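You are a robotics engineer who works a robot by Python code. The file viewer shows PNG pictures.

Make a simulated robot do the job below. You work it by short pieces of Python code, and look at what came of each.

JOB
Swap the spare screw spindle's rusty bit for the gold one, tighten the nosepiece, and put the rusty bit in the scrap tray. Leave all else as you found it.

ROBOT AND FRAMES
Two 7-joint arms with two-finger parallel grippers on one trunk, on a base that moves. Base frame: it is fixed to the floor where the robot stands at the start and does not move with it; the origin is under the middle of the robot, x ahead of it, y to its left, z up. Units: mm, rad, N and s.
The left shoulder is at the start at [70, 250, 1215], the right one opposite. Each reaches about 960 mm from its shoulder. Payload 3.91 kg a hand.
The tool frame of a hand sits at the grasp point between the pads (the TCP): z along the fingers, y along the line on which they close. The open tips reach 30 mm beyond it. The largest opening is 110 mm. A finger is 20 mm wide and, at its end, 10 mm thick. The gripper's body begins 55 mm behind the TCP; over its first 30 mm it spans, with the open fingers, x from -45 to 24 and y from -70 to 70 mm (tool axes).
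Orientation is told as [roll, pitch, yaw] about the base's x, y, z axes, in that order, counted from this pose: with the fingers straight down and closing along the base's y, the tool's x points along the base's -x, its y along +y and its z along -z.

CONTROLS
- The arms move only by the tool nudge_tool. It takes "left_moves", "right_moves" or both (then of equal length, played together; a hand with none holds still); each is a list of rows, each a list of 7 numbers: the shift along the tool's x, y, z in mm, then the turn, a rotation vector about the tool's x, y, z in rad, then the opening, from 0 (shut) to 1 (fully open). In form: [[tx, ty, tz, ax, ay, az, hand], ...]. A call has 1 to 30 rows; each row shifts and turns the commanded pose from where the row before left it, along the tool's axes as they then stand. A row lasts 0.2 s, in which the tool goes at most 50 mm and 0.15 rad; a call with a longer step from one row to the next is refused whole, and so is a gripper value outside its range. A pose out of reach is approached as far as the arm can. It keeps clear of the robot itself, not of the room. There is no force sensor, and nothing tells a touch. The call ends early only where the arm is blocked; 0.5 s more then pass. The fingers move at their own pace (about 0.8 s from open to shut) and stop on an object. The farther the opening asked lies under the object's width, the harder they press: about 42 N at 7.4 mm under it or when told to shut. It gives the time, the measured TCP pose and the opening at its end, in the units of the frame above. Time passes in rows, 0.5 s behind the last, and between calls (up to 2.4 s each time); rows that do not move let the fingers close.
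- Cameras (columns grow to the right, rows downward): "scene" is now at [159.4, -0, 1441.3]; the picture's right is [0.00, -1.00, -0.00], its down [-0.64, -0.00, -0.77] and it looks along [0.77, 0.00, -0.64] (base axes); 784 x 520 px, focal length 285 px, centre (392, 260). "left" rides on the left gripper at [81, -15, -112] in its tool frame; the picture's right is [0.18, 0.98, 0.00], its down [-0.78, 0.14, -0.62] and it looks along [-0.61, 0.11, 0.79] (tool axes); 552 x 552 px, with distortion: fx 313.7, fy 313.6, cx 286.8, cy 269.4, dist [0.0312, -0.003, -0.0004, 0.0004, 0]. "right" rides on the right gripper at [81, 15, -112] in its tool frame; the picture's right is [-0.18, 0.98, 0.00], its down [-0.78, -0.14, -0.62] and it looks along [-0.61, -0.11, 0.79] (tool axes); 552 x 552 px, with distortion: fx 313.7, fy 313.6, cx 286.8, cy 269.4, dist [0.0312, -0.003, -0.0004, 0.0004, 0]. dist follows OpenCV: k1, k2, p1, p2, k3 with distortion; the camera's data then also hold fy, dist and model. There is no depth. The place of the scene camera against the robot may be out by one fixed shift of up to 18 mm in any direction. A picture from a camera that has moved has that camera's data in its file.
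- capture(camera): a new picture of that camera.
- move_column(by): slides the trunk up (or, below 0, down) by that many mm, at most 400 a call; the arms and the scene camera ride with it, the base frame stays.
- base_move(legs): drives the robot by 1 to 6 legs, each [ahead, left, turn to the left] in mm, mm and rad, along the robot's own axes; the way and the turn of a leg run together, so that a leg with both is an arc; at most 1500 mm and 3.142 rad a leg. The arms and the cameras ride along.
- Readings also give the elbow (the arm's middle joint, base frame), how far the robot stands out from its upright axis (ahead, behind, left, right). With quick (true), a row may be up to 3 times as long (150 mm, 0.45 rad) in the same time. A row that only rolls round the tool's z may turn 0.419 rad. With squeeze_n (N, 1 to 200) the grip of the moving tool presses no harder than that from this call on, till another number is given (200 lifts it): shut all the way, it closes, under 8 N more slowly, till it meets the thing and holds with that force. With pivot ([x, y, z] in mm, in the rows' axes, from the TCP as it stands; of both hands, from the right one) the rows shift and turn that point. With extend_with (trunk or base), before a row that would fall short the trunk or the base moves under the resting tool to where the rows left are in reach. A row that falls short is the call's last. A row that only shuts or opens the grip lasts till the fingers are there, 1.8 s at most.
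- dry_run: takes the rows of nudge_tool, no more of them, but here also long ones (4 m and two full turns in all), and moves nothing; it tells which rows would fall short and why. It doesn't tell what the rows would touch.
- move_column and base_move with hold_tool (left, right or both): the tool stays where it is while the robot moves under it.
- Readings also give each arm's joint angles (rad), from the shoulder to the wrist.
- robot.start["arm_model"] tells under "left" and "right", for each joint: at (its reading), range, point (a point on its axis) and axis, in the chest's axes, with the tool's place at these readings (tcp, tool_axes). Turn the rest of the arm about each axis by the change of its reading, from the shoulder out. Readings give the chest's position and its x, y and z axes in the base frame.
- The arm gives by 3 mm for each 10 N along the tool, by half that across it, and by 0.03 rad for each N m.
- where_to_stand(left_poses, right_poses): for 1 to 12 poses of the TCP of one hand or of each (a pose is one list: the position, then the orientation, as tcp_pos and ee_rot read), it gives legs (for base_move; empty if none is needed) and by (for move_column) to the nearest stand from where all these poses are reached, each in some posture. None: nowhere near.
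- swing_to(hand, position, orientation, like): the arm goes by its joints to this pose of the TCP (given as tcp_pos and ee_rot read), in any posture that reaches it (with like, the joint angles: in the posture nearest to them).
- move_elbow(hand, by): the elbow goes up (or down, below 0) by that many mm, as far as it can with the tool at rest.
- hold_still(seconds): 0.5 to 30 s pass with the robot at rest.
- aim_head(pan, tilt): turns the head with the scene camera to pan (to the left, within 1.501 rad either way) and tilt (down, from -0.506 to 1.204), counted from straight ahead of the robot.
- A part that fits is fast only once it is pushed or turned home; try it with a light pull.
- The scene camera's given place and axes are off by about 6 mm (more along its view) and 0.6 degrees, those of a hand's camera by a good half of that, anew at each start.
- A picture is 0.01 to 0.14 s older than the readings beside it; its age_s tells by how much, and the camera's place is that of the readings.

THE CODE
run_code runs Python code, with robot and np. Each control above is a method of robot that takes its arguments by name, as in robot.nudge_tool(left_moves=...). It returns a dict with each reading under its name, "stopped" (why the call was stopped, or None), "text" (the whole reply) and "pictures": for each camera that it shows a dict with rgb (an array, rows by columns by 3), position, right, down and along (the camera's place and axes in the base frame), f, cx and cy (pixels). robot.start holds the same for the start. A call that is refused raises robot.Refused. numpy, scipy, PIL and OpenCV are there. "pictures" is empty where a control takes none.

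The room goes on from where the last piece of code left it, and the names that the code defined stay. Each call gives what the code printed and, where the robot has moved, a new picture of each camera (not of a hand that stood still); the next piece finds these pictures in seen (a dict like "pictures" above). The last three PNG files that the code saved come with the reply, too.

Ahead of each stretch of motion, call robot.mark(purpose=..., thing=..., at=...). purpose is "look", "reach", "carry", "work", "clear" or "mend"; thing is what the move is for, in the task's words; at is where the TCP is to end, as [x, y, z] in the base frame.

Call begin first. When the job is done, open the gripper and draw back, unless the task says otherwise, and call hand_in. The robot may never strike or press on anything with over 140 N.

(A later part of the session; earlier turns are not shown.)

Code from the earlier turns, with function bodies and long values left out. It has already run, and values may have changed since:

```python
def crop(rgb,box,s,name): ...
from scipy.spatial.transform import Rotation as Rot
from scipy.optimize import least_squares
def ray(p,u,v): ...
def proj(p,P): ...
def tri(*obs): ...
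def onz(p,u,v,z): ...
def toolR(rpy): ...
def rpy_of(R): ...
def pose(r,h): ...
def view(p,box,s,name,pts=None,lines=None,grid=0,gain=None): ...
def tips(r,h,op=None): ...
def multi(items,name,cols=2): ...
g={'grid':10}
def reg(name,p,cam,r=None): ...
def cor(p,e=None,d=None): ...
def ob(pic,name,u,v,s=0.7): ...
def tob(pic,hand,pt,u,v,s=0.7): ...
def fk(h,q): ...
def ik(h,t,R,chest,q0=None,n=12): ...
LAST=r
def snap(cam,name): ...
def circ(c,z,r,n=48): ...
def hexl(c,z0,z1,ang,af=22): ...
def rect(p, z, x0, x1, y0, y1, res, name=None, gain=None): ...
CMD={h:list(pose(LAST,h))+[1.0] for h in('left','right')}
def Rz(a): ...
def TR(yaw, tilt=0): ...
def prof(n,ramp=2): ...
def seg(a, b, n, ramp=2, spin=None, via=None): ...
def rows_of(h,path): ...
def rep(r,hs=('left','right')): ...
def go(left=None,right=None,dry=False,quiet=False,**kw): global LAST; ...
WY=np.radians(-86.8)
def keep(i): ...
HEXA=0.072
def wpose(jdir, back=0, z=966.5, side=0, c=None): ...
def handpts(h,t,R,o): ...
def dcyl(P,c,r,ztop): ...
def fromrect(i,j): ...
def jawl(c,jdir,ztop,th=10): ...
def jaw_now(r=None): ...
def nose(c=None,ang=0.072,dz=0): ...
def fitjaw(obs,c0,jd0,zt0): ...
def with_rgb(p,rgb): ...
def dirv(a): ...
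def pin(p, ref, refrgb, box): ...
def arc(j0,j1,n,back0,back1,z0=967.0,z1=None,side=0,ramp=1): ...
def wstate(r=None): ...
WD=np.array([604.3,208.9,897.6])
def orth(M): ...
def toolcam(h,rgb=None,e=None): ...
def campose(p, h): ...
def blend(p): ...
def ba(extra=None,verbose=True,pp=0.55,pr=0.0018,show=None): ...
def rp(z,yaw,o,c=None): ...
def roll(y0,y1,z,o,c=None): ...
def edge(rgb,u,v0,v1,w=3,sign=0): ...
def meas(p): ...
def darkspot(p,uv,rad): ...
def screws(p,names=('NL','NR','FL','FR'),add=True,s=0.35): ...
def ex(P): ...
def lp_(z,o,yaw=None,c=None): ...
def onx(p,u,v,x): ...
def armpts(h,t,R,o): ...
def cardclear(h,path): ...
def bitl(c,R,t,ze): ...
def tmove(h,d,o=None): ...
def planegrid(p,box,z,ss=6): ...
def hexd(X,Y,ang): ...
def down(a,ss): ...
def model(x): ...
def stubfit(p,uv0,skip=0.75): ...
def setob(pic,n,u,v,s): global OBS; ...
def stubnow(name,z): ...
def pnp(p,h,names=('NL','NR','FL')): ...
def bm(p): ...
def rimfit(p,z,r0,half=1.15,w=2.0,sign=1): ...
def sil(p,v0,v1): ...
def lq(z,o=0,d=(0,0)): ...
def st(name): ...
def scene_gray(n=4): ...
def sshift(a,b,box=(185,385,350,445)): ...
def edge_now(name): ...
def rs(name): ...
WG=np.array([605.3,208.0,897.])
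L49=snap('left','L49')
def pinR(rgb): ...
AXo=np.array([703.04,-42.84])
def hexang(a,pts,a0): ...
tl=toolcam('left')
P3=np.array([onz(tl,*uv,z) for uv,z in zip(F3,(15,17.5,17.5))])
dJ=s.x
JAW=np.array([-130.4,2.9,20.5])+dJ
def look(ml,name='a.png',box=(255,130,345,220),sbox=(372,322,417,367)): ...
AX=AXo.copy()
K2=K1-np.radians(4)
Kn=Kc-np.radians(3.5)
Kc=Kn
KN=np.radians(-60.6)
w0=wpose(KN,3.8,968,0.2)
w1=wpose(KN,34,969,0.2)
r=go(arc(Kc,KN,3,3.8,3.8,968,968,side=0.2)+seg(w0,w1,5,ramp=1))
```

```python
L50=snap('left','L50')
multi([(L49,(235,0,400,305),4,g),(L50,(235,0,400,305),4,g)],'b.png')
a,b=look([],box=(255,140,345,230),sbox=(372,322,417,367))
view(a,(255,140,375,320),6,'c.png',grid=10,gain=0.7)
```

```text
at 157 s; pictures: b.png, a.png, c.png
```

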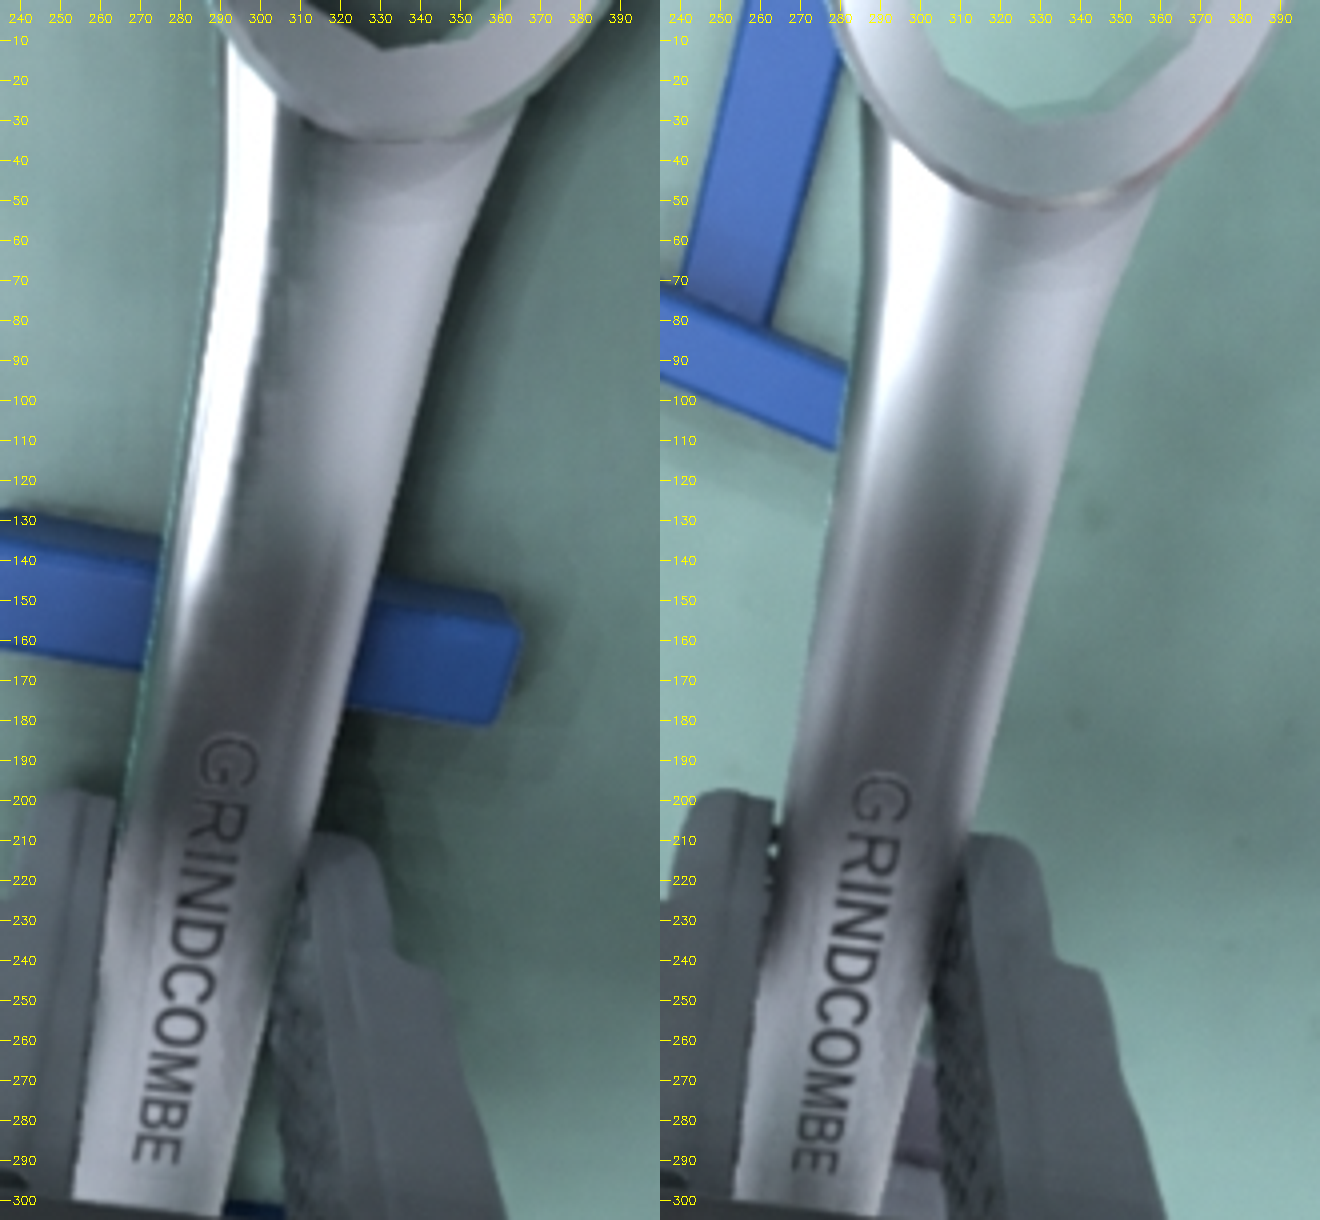

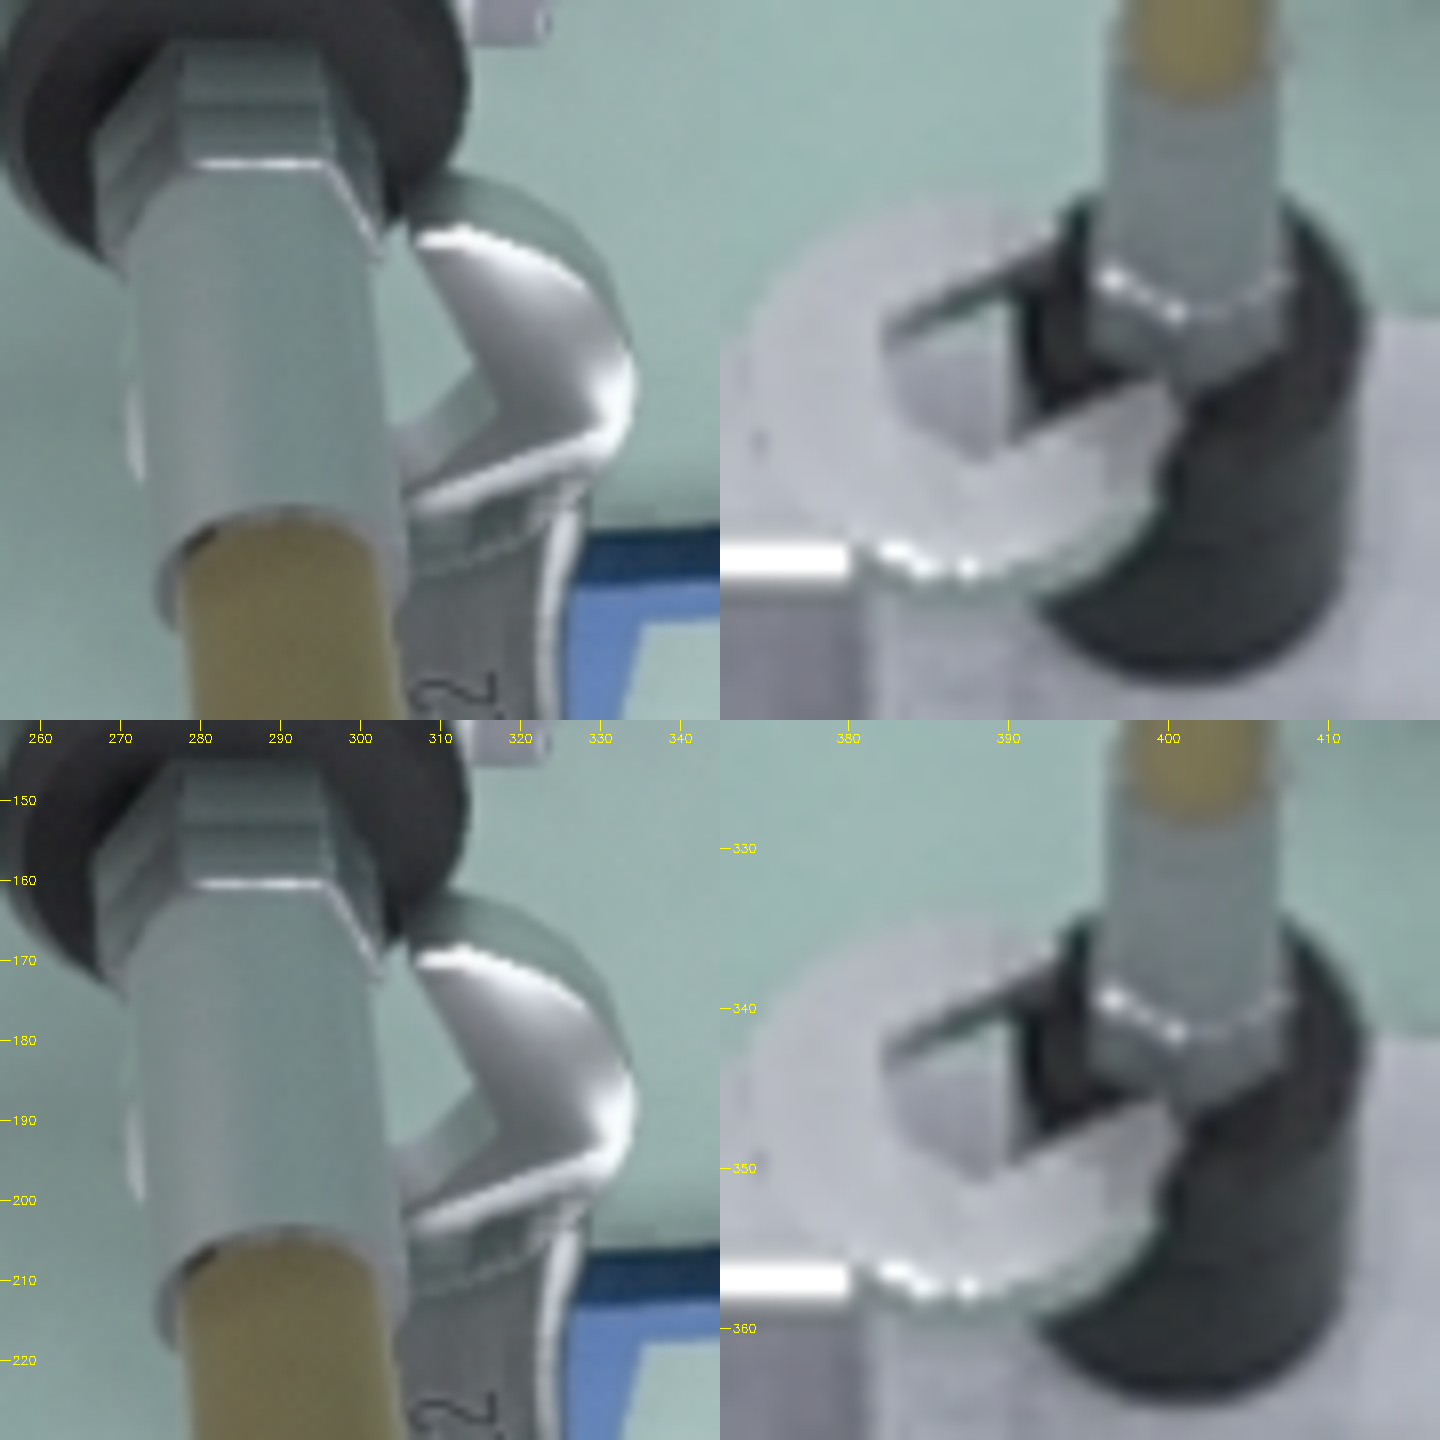

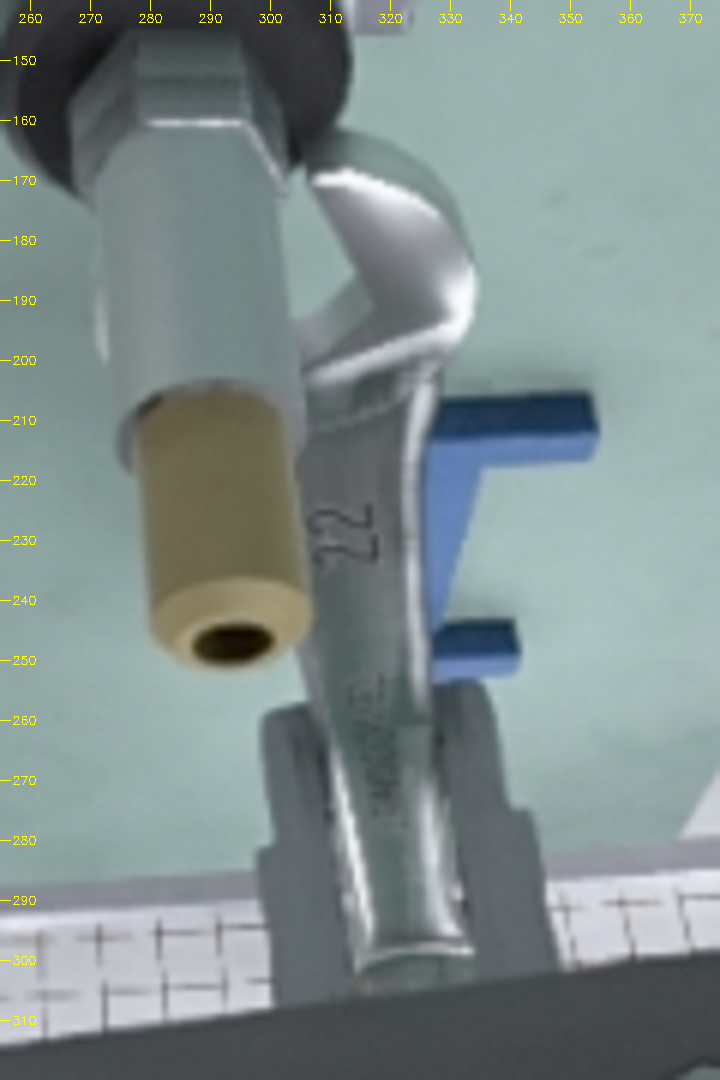

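```python
x=fitjaw([(a,4,0,306.8,170.2,.7),(a,4,1,305.8,163,1),(a,3,0,317.3,190.5,.7),(b,4,0,399.5,345.3,.7),(b,3,0,388.5,350.8,.5),(b,1,0,382,341.7,.5),(b,0,0,393,336.7,.6)],AXo-28*dirv(KN),KN,972)
F50=[(324.6,31),(285.3,193.2),(272.3,293.2)]
P49=P3+dJ
def f(d):
    Rr=Rot.from_rotvec([0,d[3],d[4]]).as_matrix();pv=np.array([0,0,21.])
    return (proj(tl,(P49-pv)@Rr.T+pv+d[:3])-F50).ravel()
s=least_squares(lambda d:np.r_[f(d),d[1]/0.3],np.zeros(5));print(s.x*[1,1,1,1000,1000],s.fun.round(1));dW=s.x
Rr=Rot.from_rotvec([0,dW[3],dW[4]]).as_matrix();pv=np.array([0,0,21.]);Jn=(JAW-pv)@Rr.T+pv+dW[:3];t,R=pose(LAST,'left');print('jaw in tool',Jn,'base',t+R@Jn)
ml=nose(AXo,0)+jawl(x[:2],x[3],x[2],x[4]);a,b=look(ml,box=(255,140,345,230),sbox=(372,322,417,367))
```

```text
jaw [687.83 -18.45 968.6 ] dir -60.57314417102873 th 7.988077971289713 back 28.710966138701785 side -1.261747507213366 res [-0.2  0.9 -0.3 -0.2 -0.5  0.4  0.7  0.3 -0.2  0.5  0.9  1.2  0.5 -0.2  0.  -0.5 -1.1]
[ -4.37   0.14   1.39  33.68 -12.22] [ 0.2  0.  -1.1 -0.1  0.   0.   0.5]
jaw in tool [-132.94    4.27   25.51] base [688.55 -18.98 963.54]
at 157 s; pictures: a.png
```

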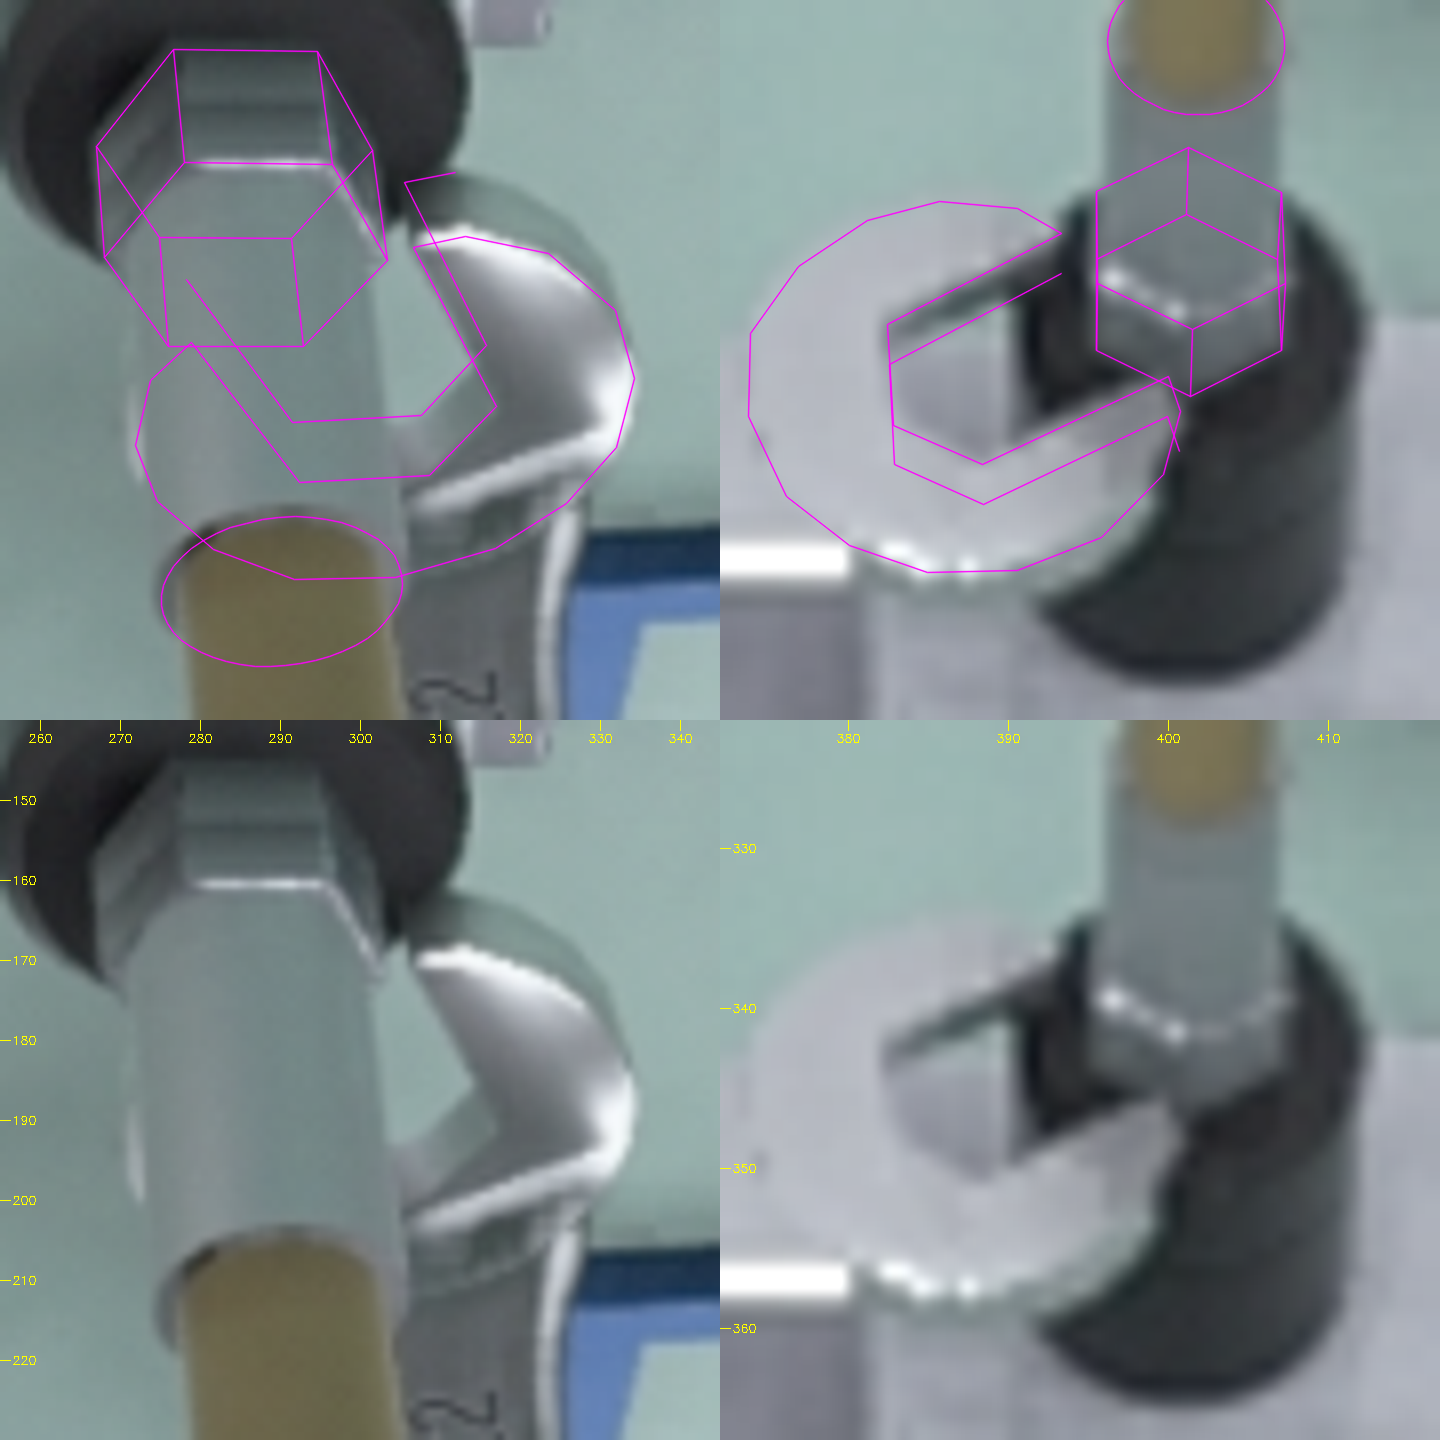

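```python
w1=tuple(CMD['left'])
r=go([wpose(KN,bk,z,0.2) for bk,z in((35.5,971),(39,973),(44,974.5),(48,975))]);wstate();print(r['chest axes'][2])
L51=snap('left','L51')
multi([(L50,(235,0,400,305),4,g),(L51,(235,0,400,305),4,g)],'b.png')
a,b=look(nose(AXo,0),box=(255,140,345,230),sbox=(368,322,413,367))
```

```text
t 158.2 chest [223.1, -24.7, 1213.6]
left tcp [644.4 120.4 995.3] rot [0.008, 0.001, -1.317] open 21.7 | err [-0.79 -2.64  0.51] [ 3.  -7.5  2.5] q [1.326, 0.742, -1.388, 2.251, 1.431, -1.698, 0.159]
tool err [-2.37 -1.42 -0.51] rot err [-8.   1.  -2.5] bearing 109.76 cmd 109.23 radius 173.5 chest [223.1, -24.7, 1213.6]
[0.0039, 0.0002, 1.0]
at 158 s; pictures: scene, left, b.png, a.png
```

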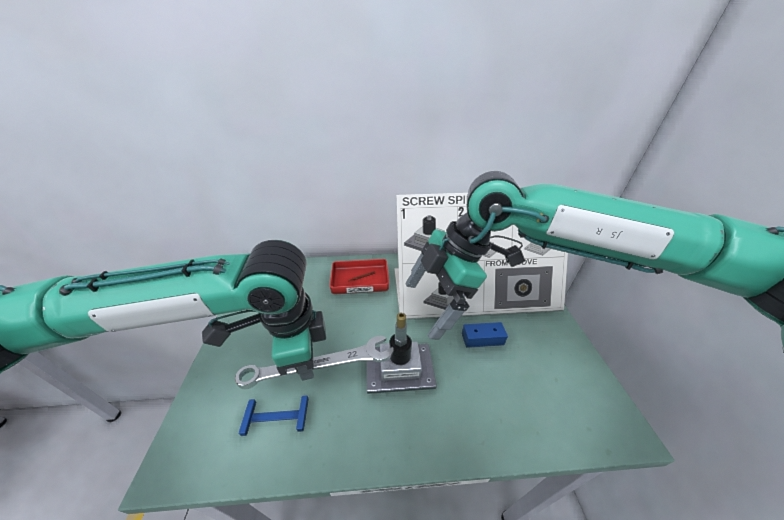

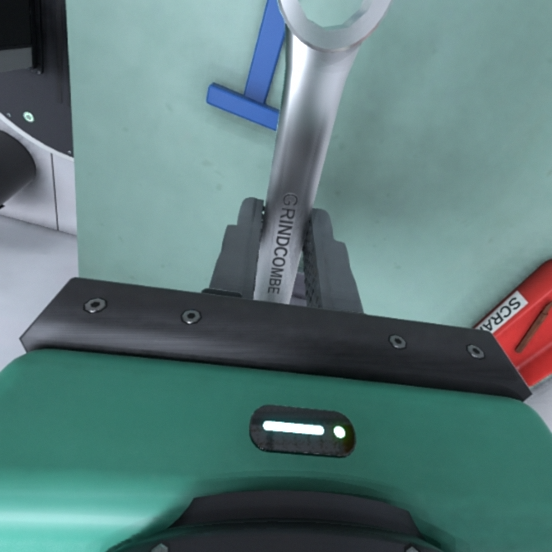

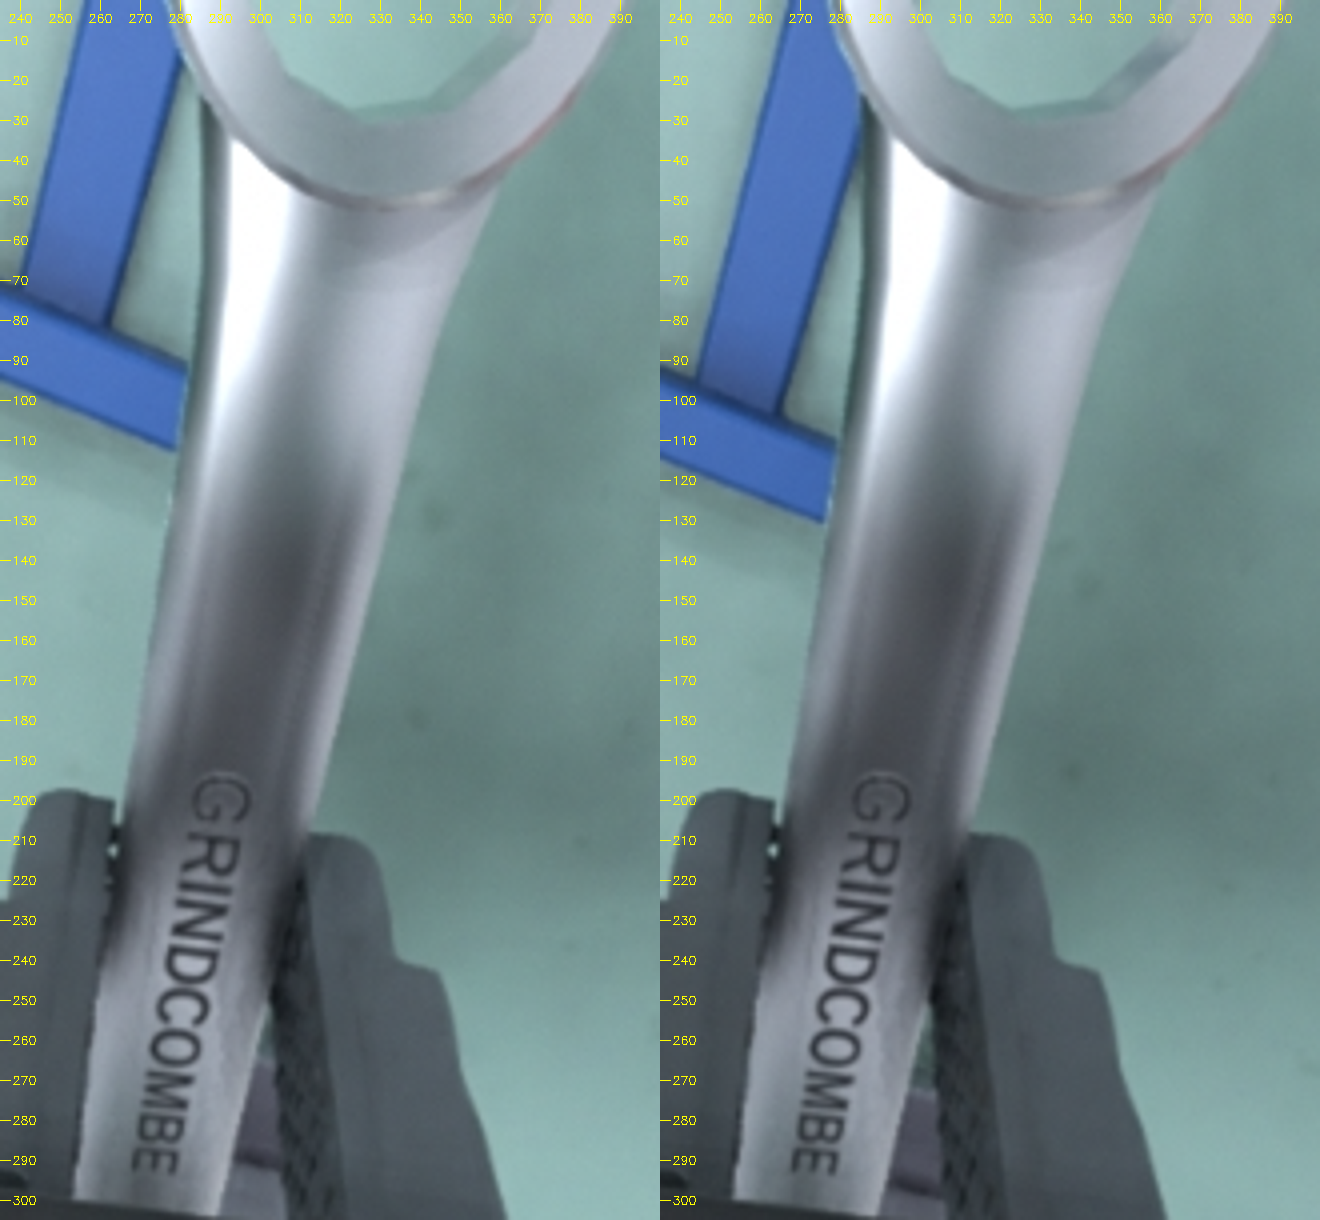

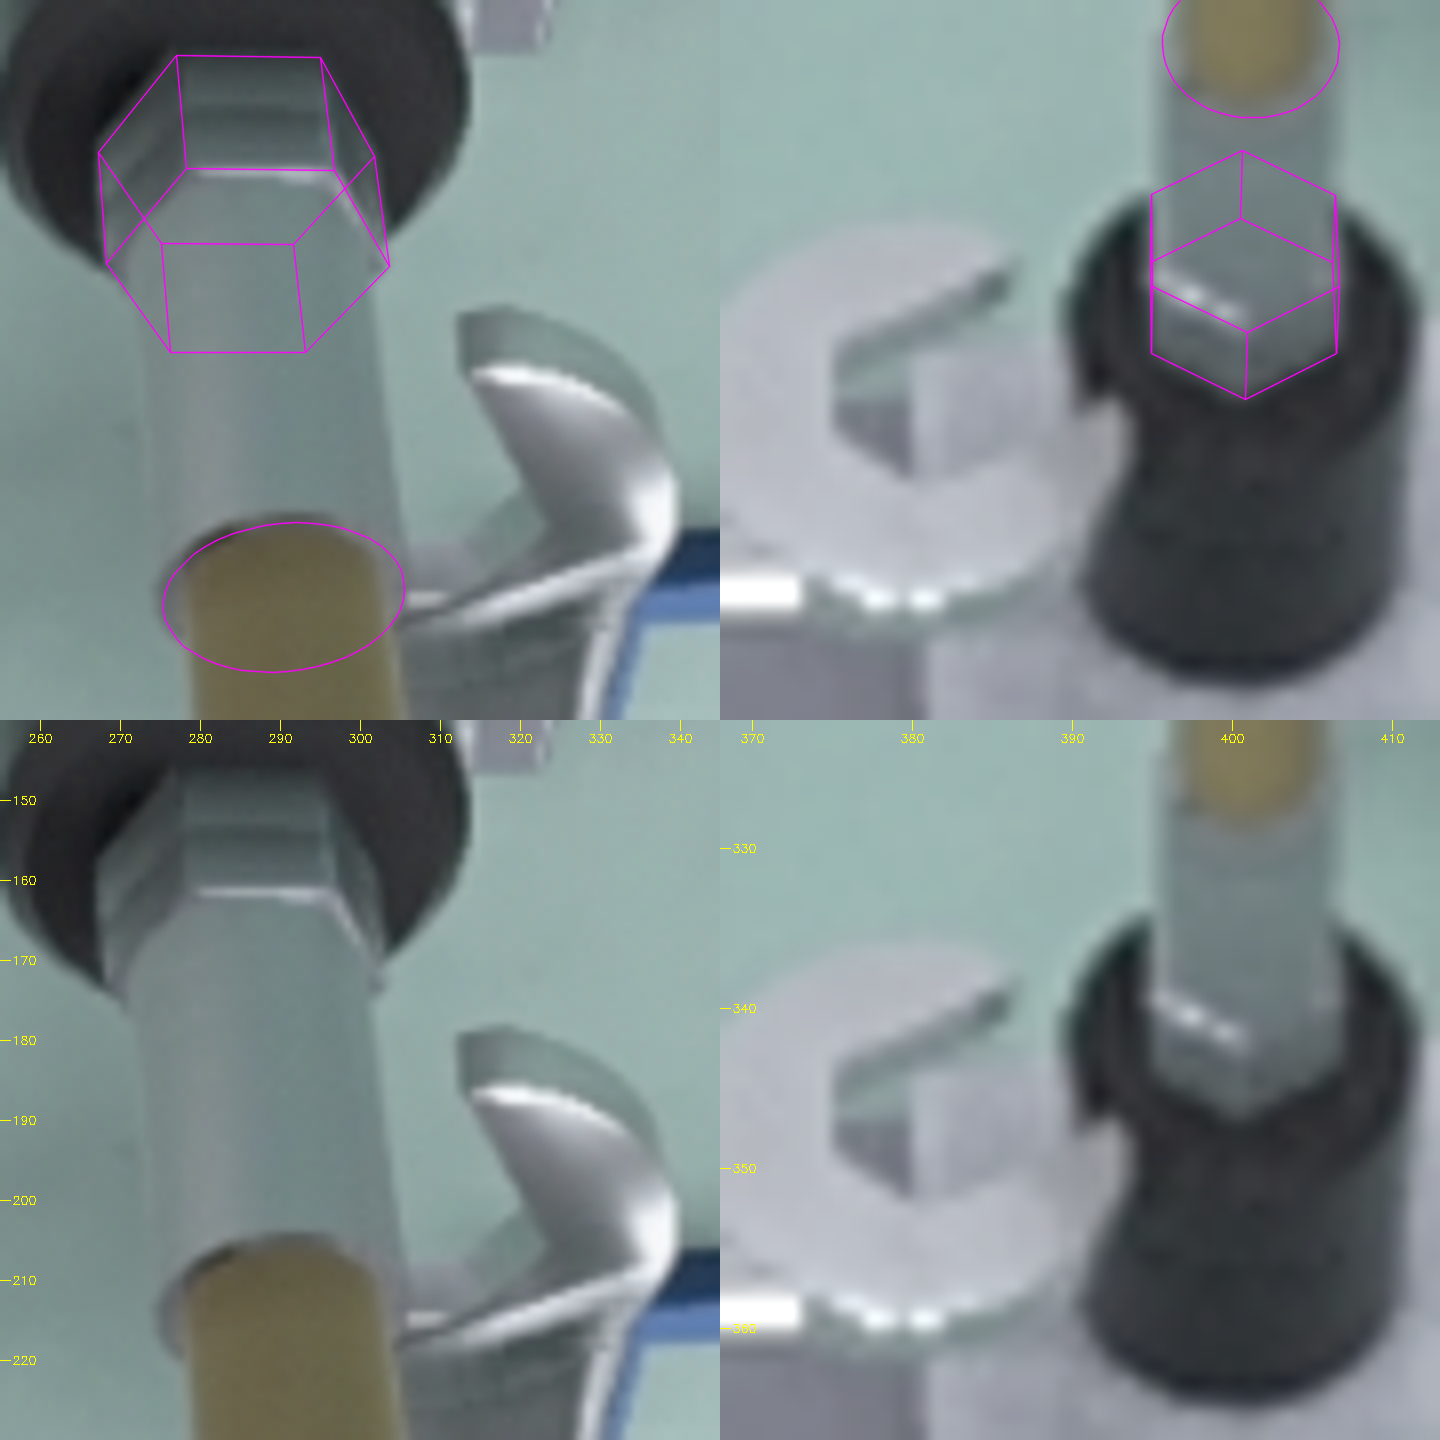

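```python
print({h:(np.round(CMD[h][0],1), CMD[h][2]) for h in CMD})
print(np.round(CMD['left'][1],3))
print(WY, WD, WG, JAW)
pS=robot.capture(camera='scene')['pictures']['scene']
pL=robot.capture(camera='left')['pictures']['left']
pR=robot.capture(camera='right')['pictures']['right']
from PIL import Image
Image.fromarray(pS['rgb']).resize((1568,1040),Image.LANCZOS).save('a.png')
Image.fromarray(pL['rgb']).resize((1104,1104),Image.LANCZOS).save('b.png')
Image.fromarray(pR['rgb']).resize((1104,1104),Image.LANCZOS).save('c.png')
```

```text
{'left': (array([645.2, 123. , 994.8]), 0.0), 'right': (array([ 716. ,  -88.2, 1067.5]), np.float64(1.0))}
[[-0.25  0.97  0.  ]
 [ 0.97  0.25  0.  ]
 [ 0.    0.   -1.  ]]
-1.514945790731078 [604.3 208.9 897.6] [605.3 208.  897. ] [-128.64    2.55   19.79]
at 158 s; pictures: a.png, b.png, c.png
```

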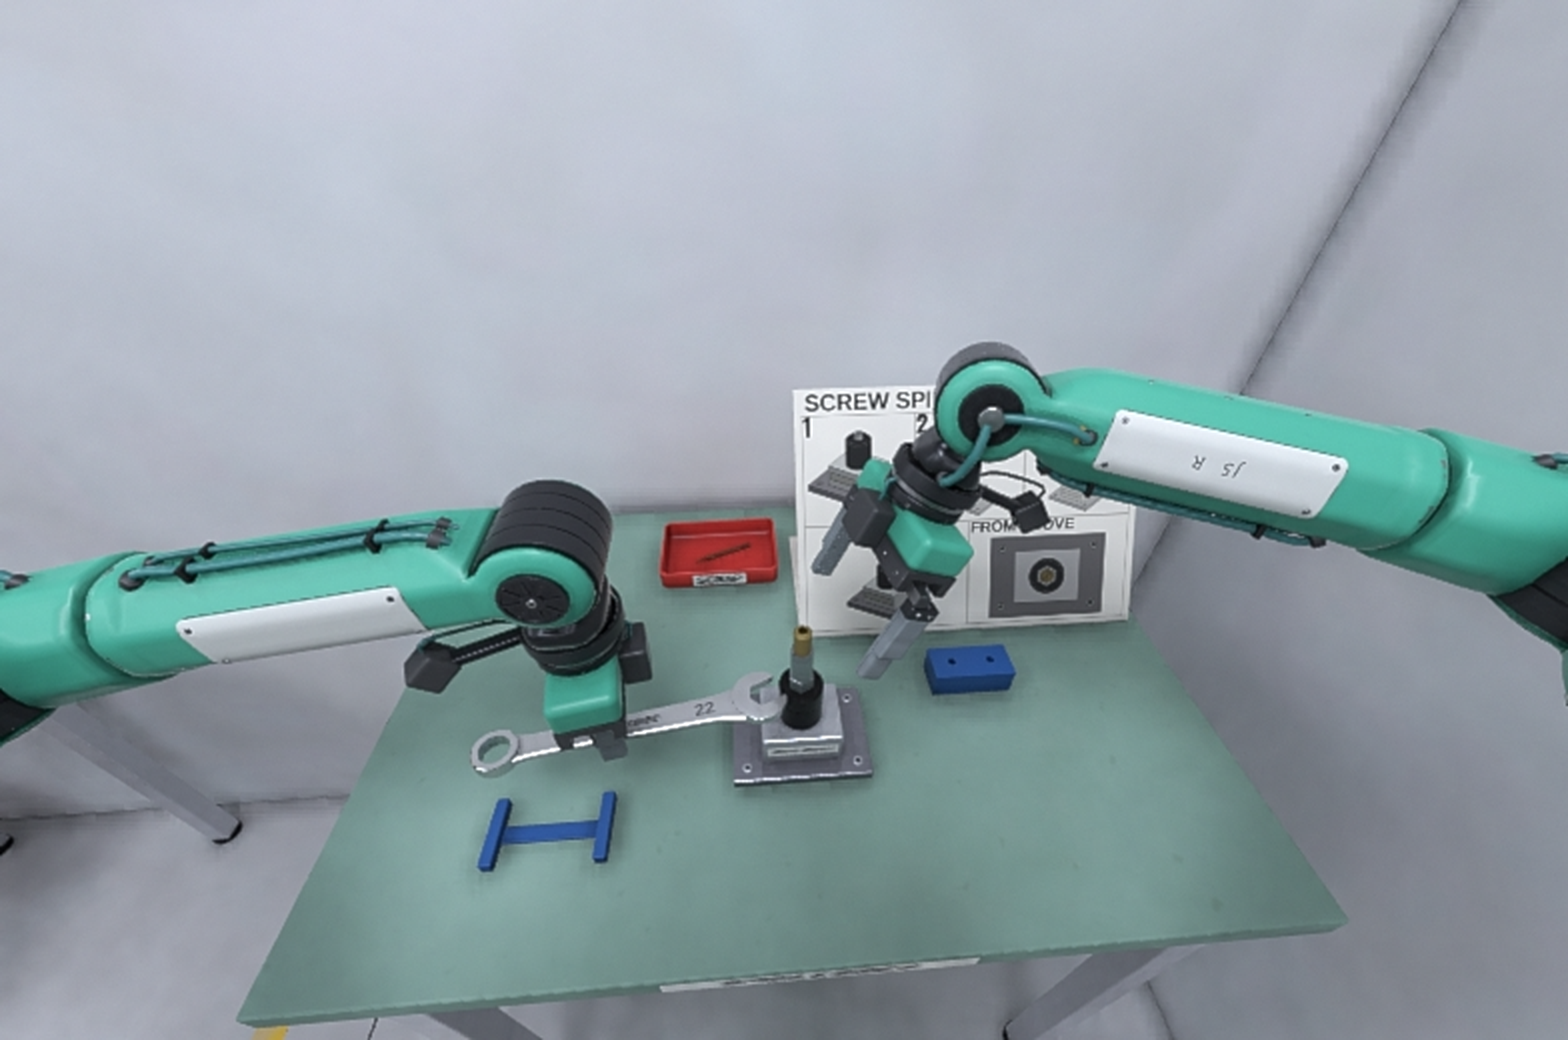

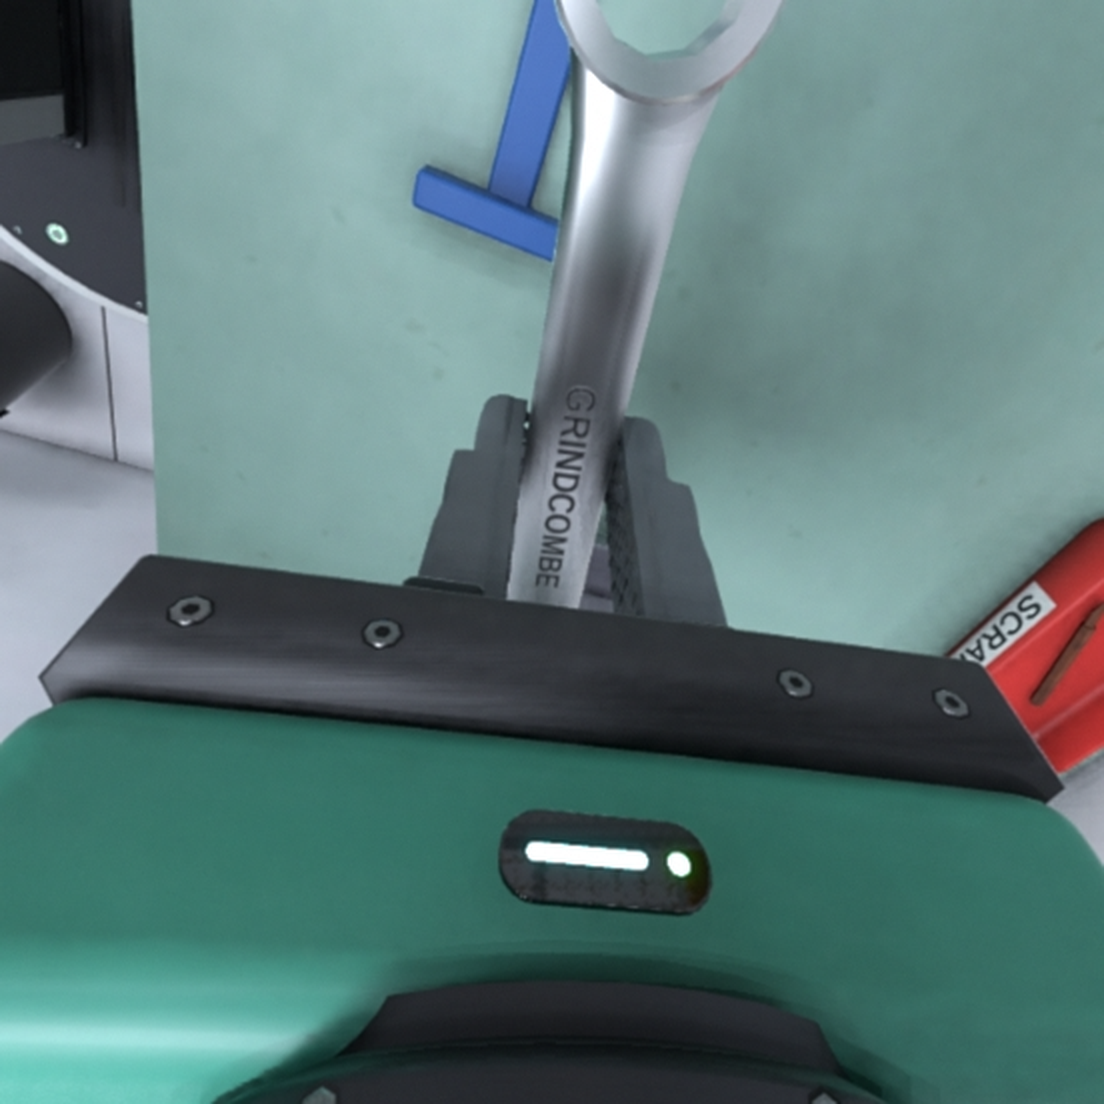

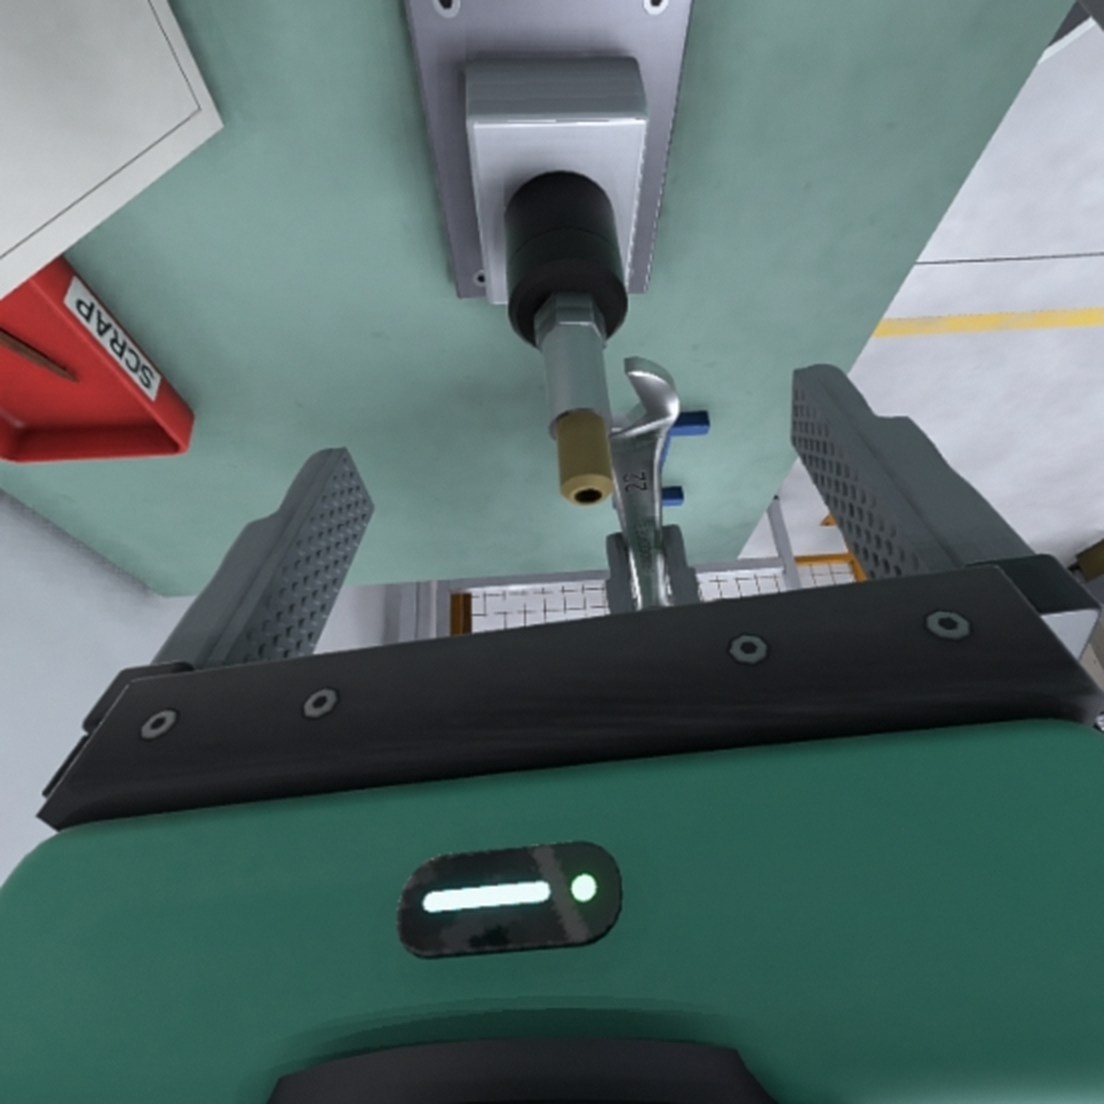

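```python
cur=tuple(CMD['left'])
WDn=np.array([605.3,215.3,898.2])
Rw=TR(WY+0.0,0.032)
above=(WDn+[0,0,18],Rw,0.0); down=(WDn,Rw,0.0)
pathW=seg(cur,above,10,via=[cur[0]+np.array([-18,25,4]),WDn+np.array([0,0,95])])+seg(above,down,3,ramp=1)
J=np.array([-133,4.3,25.5]); RING=np.array([95,0,18.])
for p,R,o in pathW:
    j=p+R@J; r_=p+R@RING
    print(np.round(p,1),'jaw',np.round(j,1),'d axis',round(float(np.hypot(*(j[:2]-np.array(AX[:2])))),1),'ring',np.round(r_,1))
go(left=pathW,dry=True)
print('orig jaw',np.array([604.5,209.5,897])+TR(WY)@np.array([-130.4,2.9,20.5]))
```

```text
[642.9 126.4 995.2] jaw [679.1  -1.7 969.9] d axis 47.6 ring [620.  218.6 977.1]
[638.3 134.2 995.7] jaw [672.4   5.5 970.7] d axis 57.2 ring [616.9 226.7 977.3]
[631.4 148.  995. ] jaw [662.3  18.4 970.6] d axis 73.5 ring [612.3 240.9 976.3]
[624.7 163.2 992. ] jaw [652.5  32.8 968.1] d axis 91.0 ring [607.9 256.5 972.8]
[618.5 178.5 985.9] jaw [643.1  47.4 962.5] d axis 108.3 ring [604.  272.1 966.4]
[613.2 192.7 976. ] jaw [634.6  60.9 953.1] d axis 124.3 ring [601.  286.5 956.1]
[609.  204.4 961.5] jaw [627.2  72.  939.2] d axis 137.6 ring [599.1 298.4 941.3]
[606.3 212.4 941.8] jaw [621.3  79.5 920.1] d axis 147.1 ring [598.7 306.5 921.2]
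[605.4 215.  925.5] jaw [618.3  81.8 904. ] d axis 150.7 ring [599.4 309.2 904.6]
[605.3 215.3 916.2] jaw [617.1  82.  895. ] d axis 151.6 ring [600.  309.5 895.2]
[605.3 215.3 911.7] jaw [617.1  82.  890.5] d axis 151.6 ring [600.  309.5 890.7]
[605.3 215.3 902.7] jaw [617.1  82.  881.5] d axis 151.6 ring [600.  309.5 881.7]
[605.3 215.3 898.2] jaw [617.1  82.  877. ] d axis 151.6 ring [600.  309.5 877.2]
left_moves 13 max step 21.4 0.025
every row is in reach
orig jaw [614.67  79.47 876.5 ]
at 158 s; pictures: scene
```

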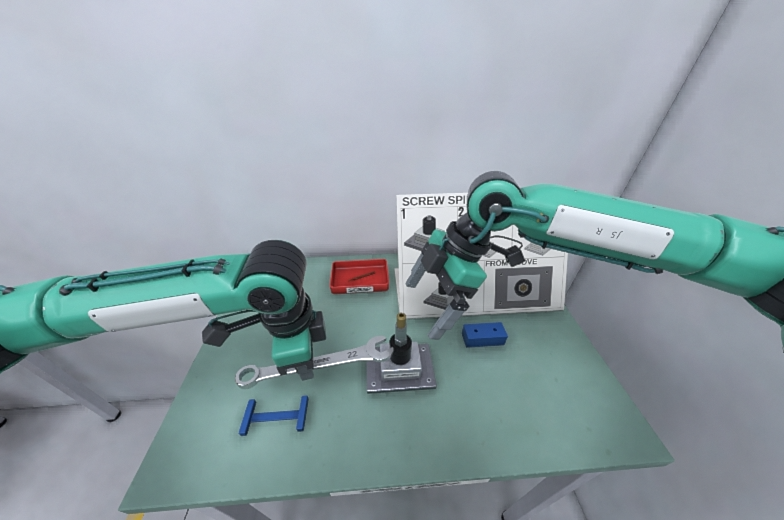

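```python
WDn=np.array([605.2,215.3,897.6])
Rw=TR(WY-0.010,0.032)
above=(WDn+[0,0,18],Rw,0.0); down=(WDn,Rw,0.0)
pathW=seg(cur,above,9,via=[cur[0]+np.array([-18,25,4]),WDn+np.array([0,0,95])])+seg(above,down,3,ramp=1)
robot.mark(purpose='carry',thing='wrench',at=[float(v) for v in WDn])
r=go(left=pathW)
pS=robot.capture(camera='scene')['pictures']['scene']
view(pS,(200,300,420,460),6,'a.png')
```

```text
t 161.1 chest [222.7, -23.6, 1216.3]
left tcp [603.9 214.1 898.1] rot [0.0, -0.029, -1.518] open 21.7 | err [-1.3 -1.2  0.5] [3.  0.1 6.9] q [1.107, 1.058, -1.484, 2.34, 1.19, -1.473, -0.241]
at 161 s; pictures: scene, left, a.png
```

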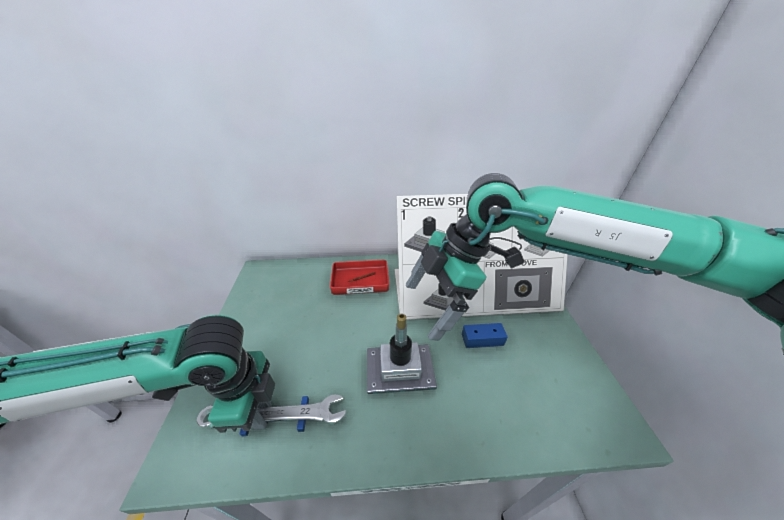

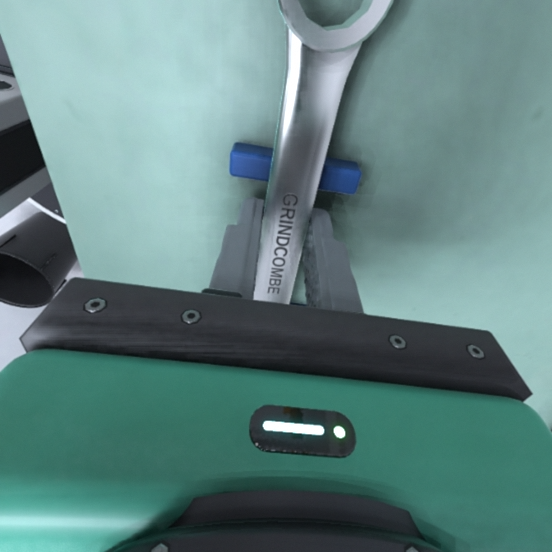

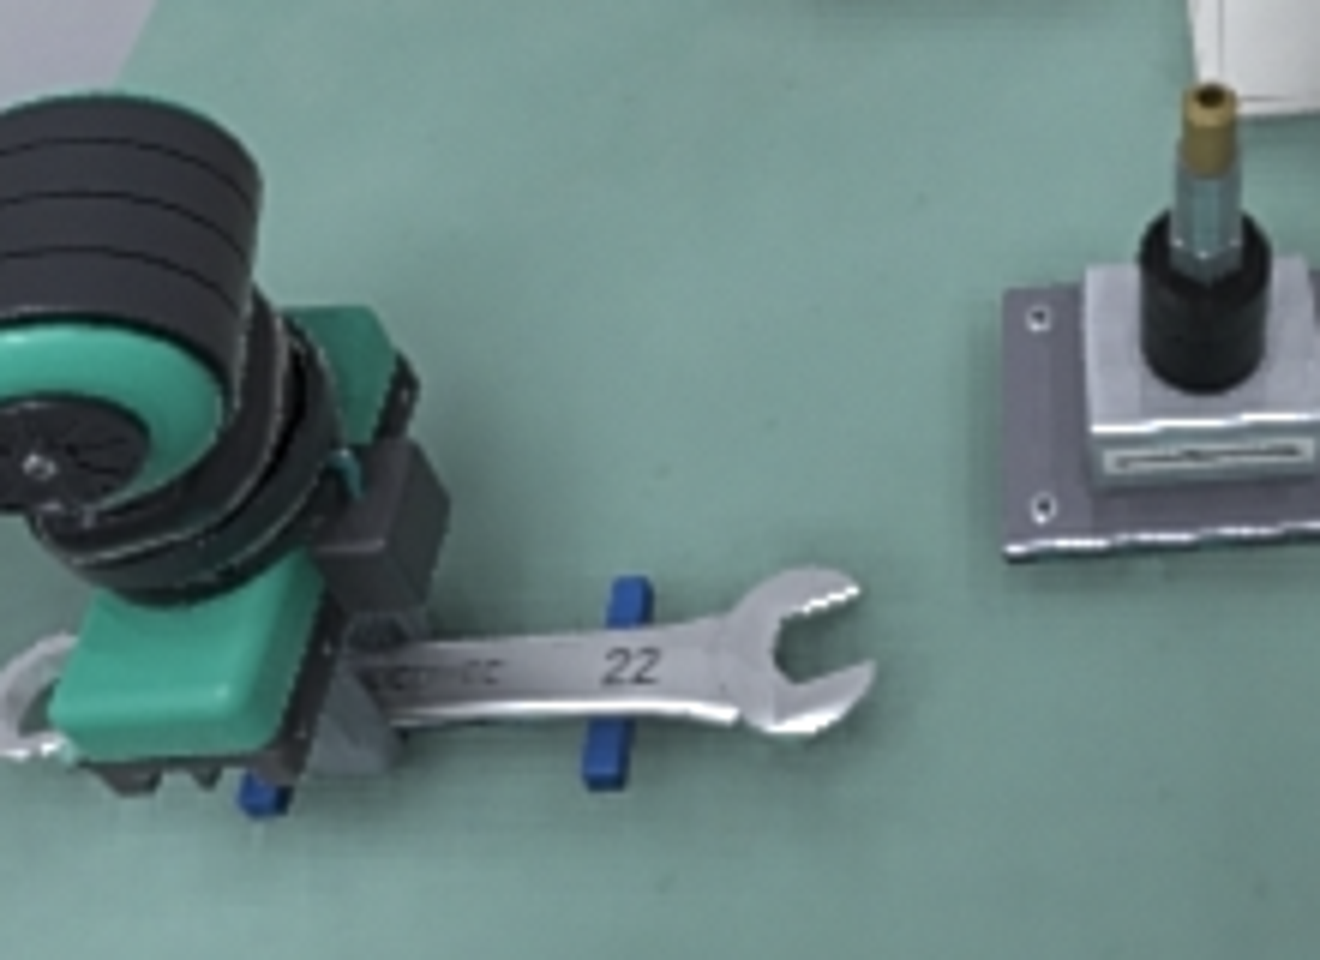

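```python
cl=tuple(CMD['left']); cr=tuple(CMD['right'])
opn=(cl[0],cl[1],0.42)
endL=(np.array([575.,245,1085]),TR(WY),1.0)
pathL=[opn]+seg(opn,endL,9,via=[cl[0]+np.array([0,0,110])])
endR=(np.array([625.,-215,1150]),TR(-4.45),1.0)
pathR=[cr]+seg(cr,endR,9,via=[cr[0]+np.array([-5,-45,60])])
for (p,R,o) in pathR:
    tips=[p+R@np.array([sx,sy,30]) for sx in(-10,10) for sy in(-65,-55,55,65)]
    top=np.array([AX[0],AX[1],1036])
    print(np.round(p,1),'min tip dist to nose top',round(min(np.linalg.norm(t-top) for t in tips),1),'min z',round(min(t[2] for t in tips),1))
for (p,R,o) in pathL: print(np.round(p,1),round(o,2))
go(left=pathL,right=pathR,dry=True)
```

```text
[ 716.   -88.2 1067.5] min tip dist to nose top 60.5 min z 1036.1
[ 715.4  -92.6 1073.2] min tip dist to nose top 63.3 min z 1041.7
[ 712.9 -101.8 1083.9] min tip dist to nose top 67.3 min z 1052.3
[ 706.5 -116.9 1098.7] min tip dist to nose top 76.2 min z 1067.1
[ 696.8 -133.6 1112.1] min tip dist to nose top 88.6 min z 1080.5
[ 683.8 -151.7 1123.8] min tip dist to nose top 104.3 min z 1092.5
[ 667.5 -171.3 1134.1] min tip dist to nose top 122.8 min z 1103.1
[ 647.9 -192.4 1142.8] min tip dist to nose top 144.0 min z 1112.2
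[ 633.  -207.3 1147.8] min tip dist to nose top 160.3 min z 1117.6
[ 625. -215. 1150.] min tip dist to nose top 169.1 min z 1120.0
[605.2 215.3 897.6] 0.42
[605.1 215.4 908. ] 0.45
[604.6 215.9 928.4] 0.5
[602.7 217.7 957.8] 0.59
[599.7 220.8 985.9] 0.67
[ 595.3  225.  1012.7] 0.75
[ 589.8  230.5 1038.1] 0.83
[ 583.   237.1 1062.2] 0.92
[ 577.8  242.2 1077.6] 0.97
[ 575.  245. 1085.] 1.0
left_moves 10 max step 29.5 0.005
right_moves 10 max step 30.1 0.062
every row is in reach
at 161 s; pictures: scene
```

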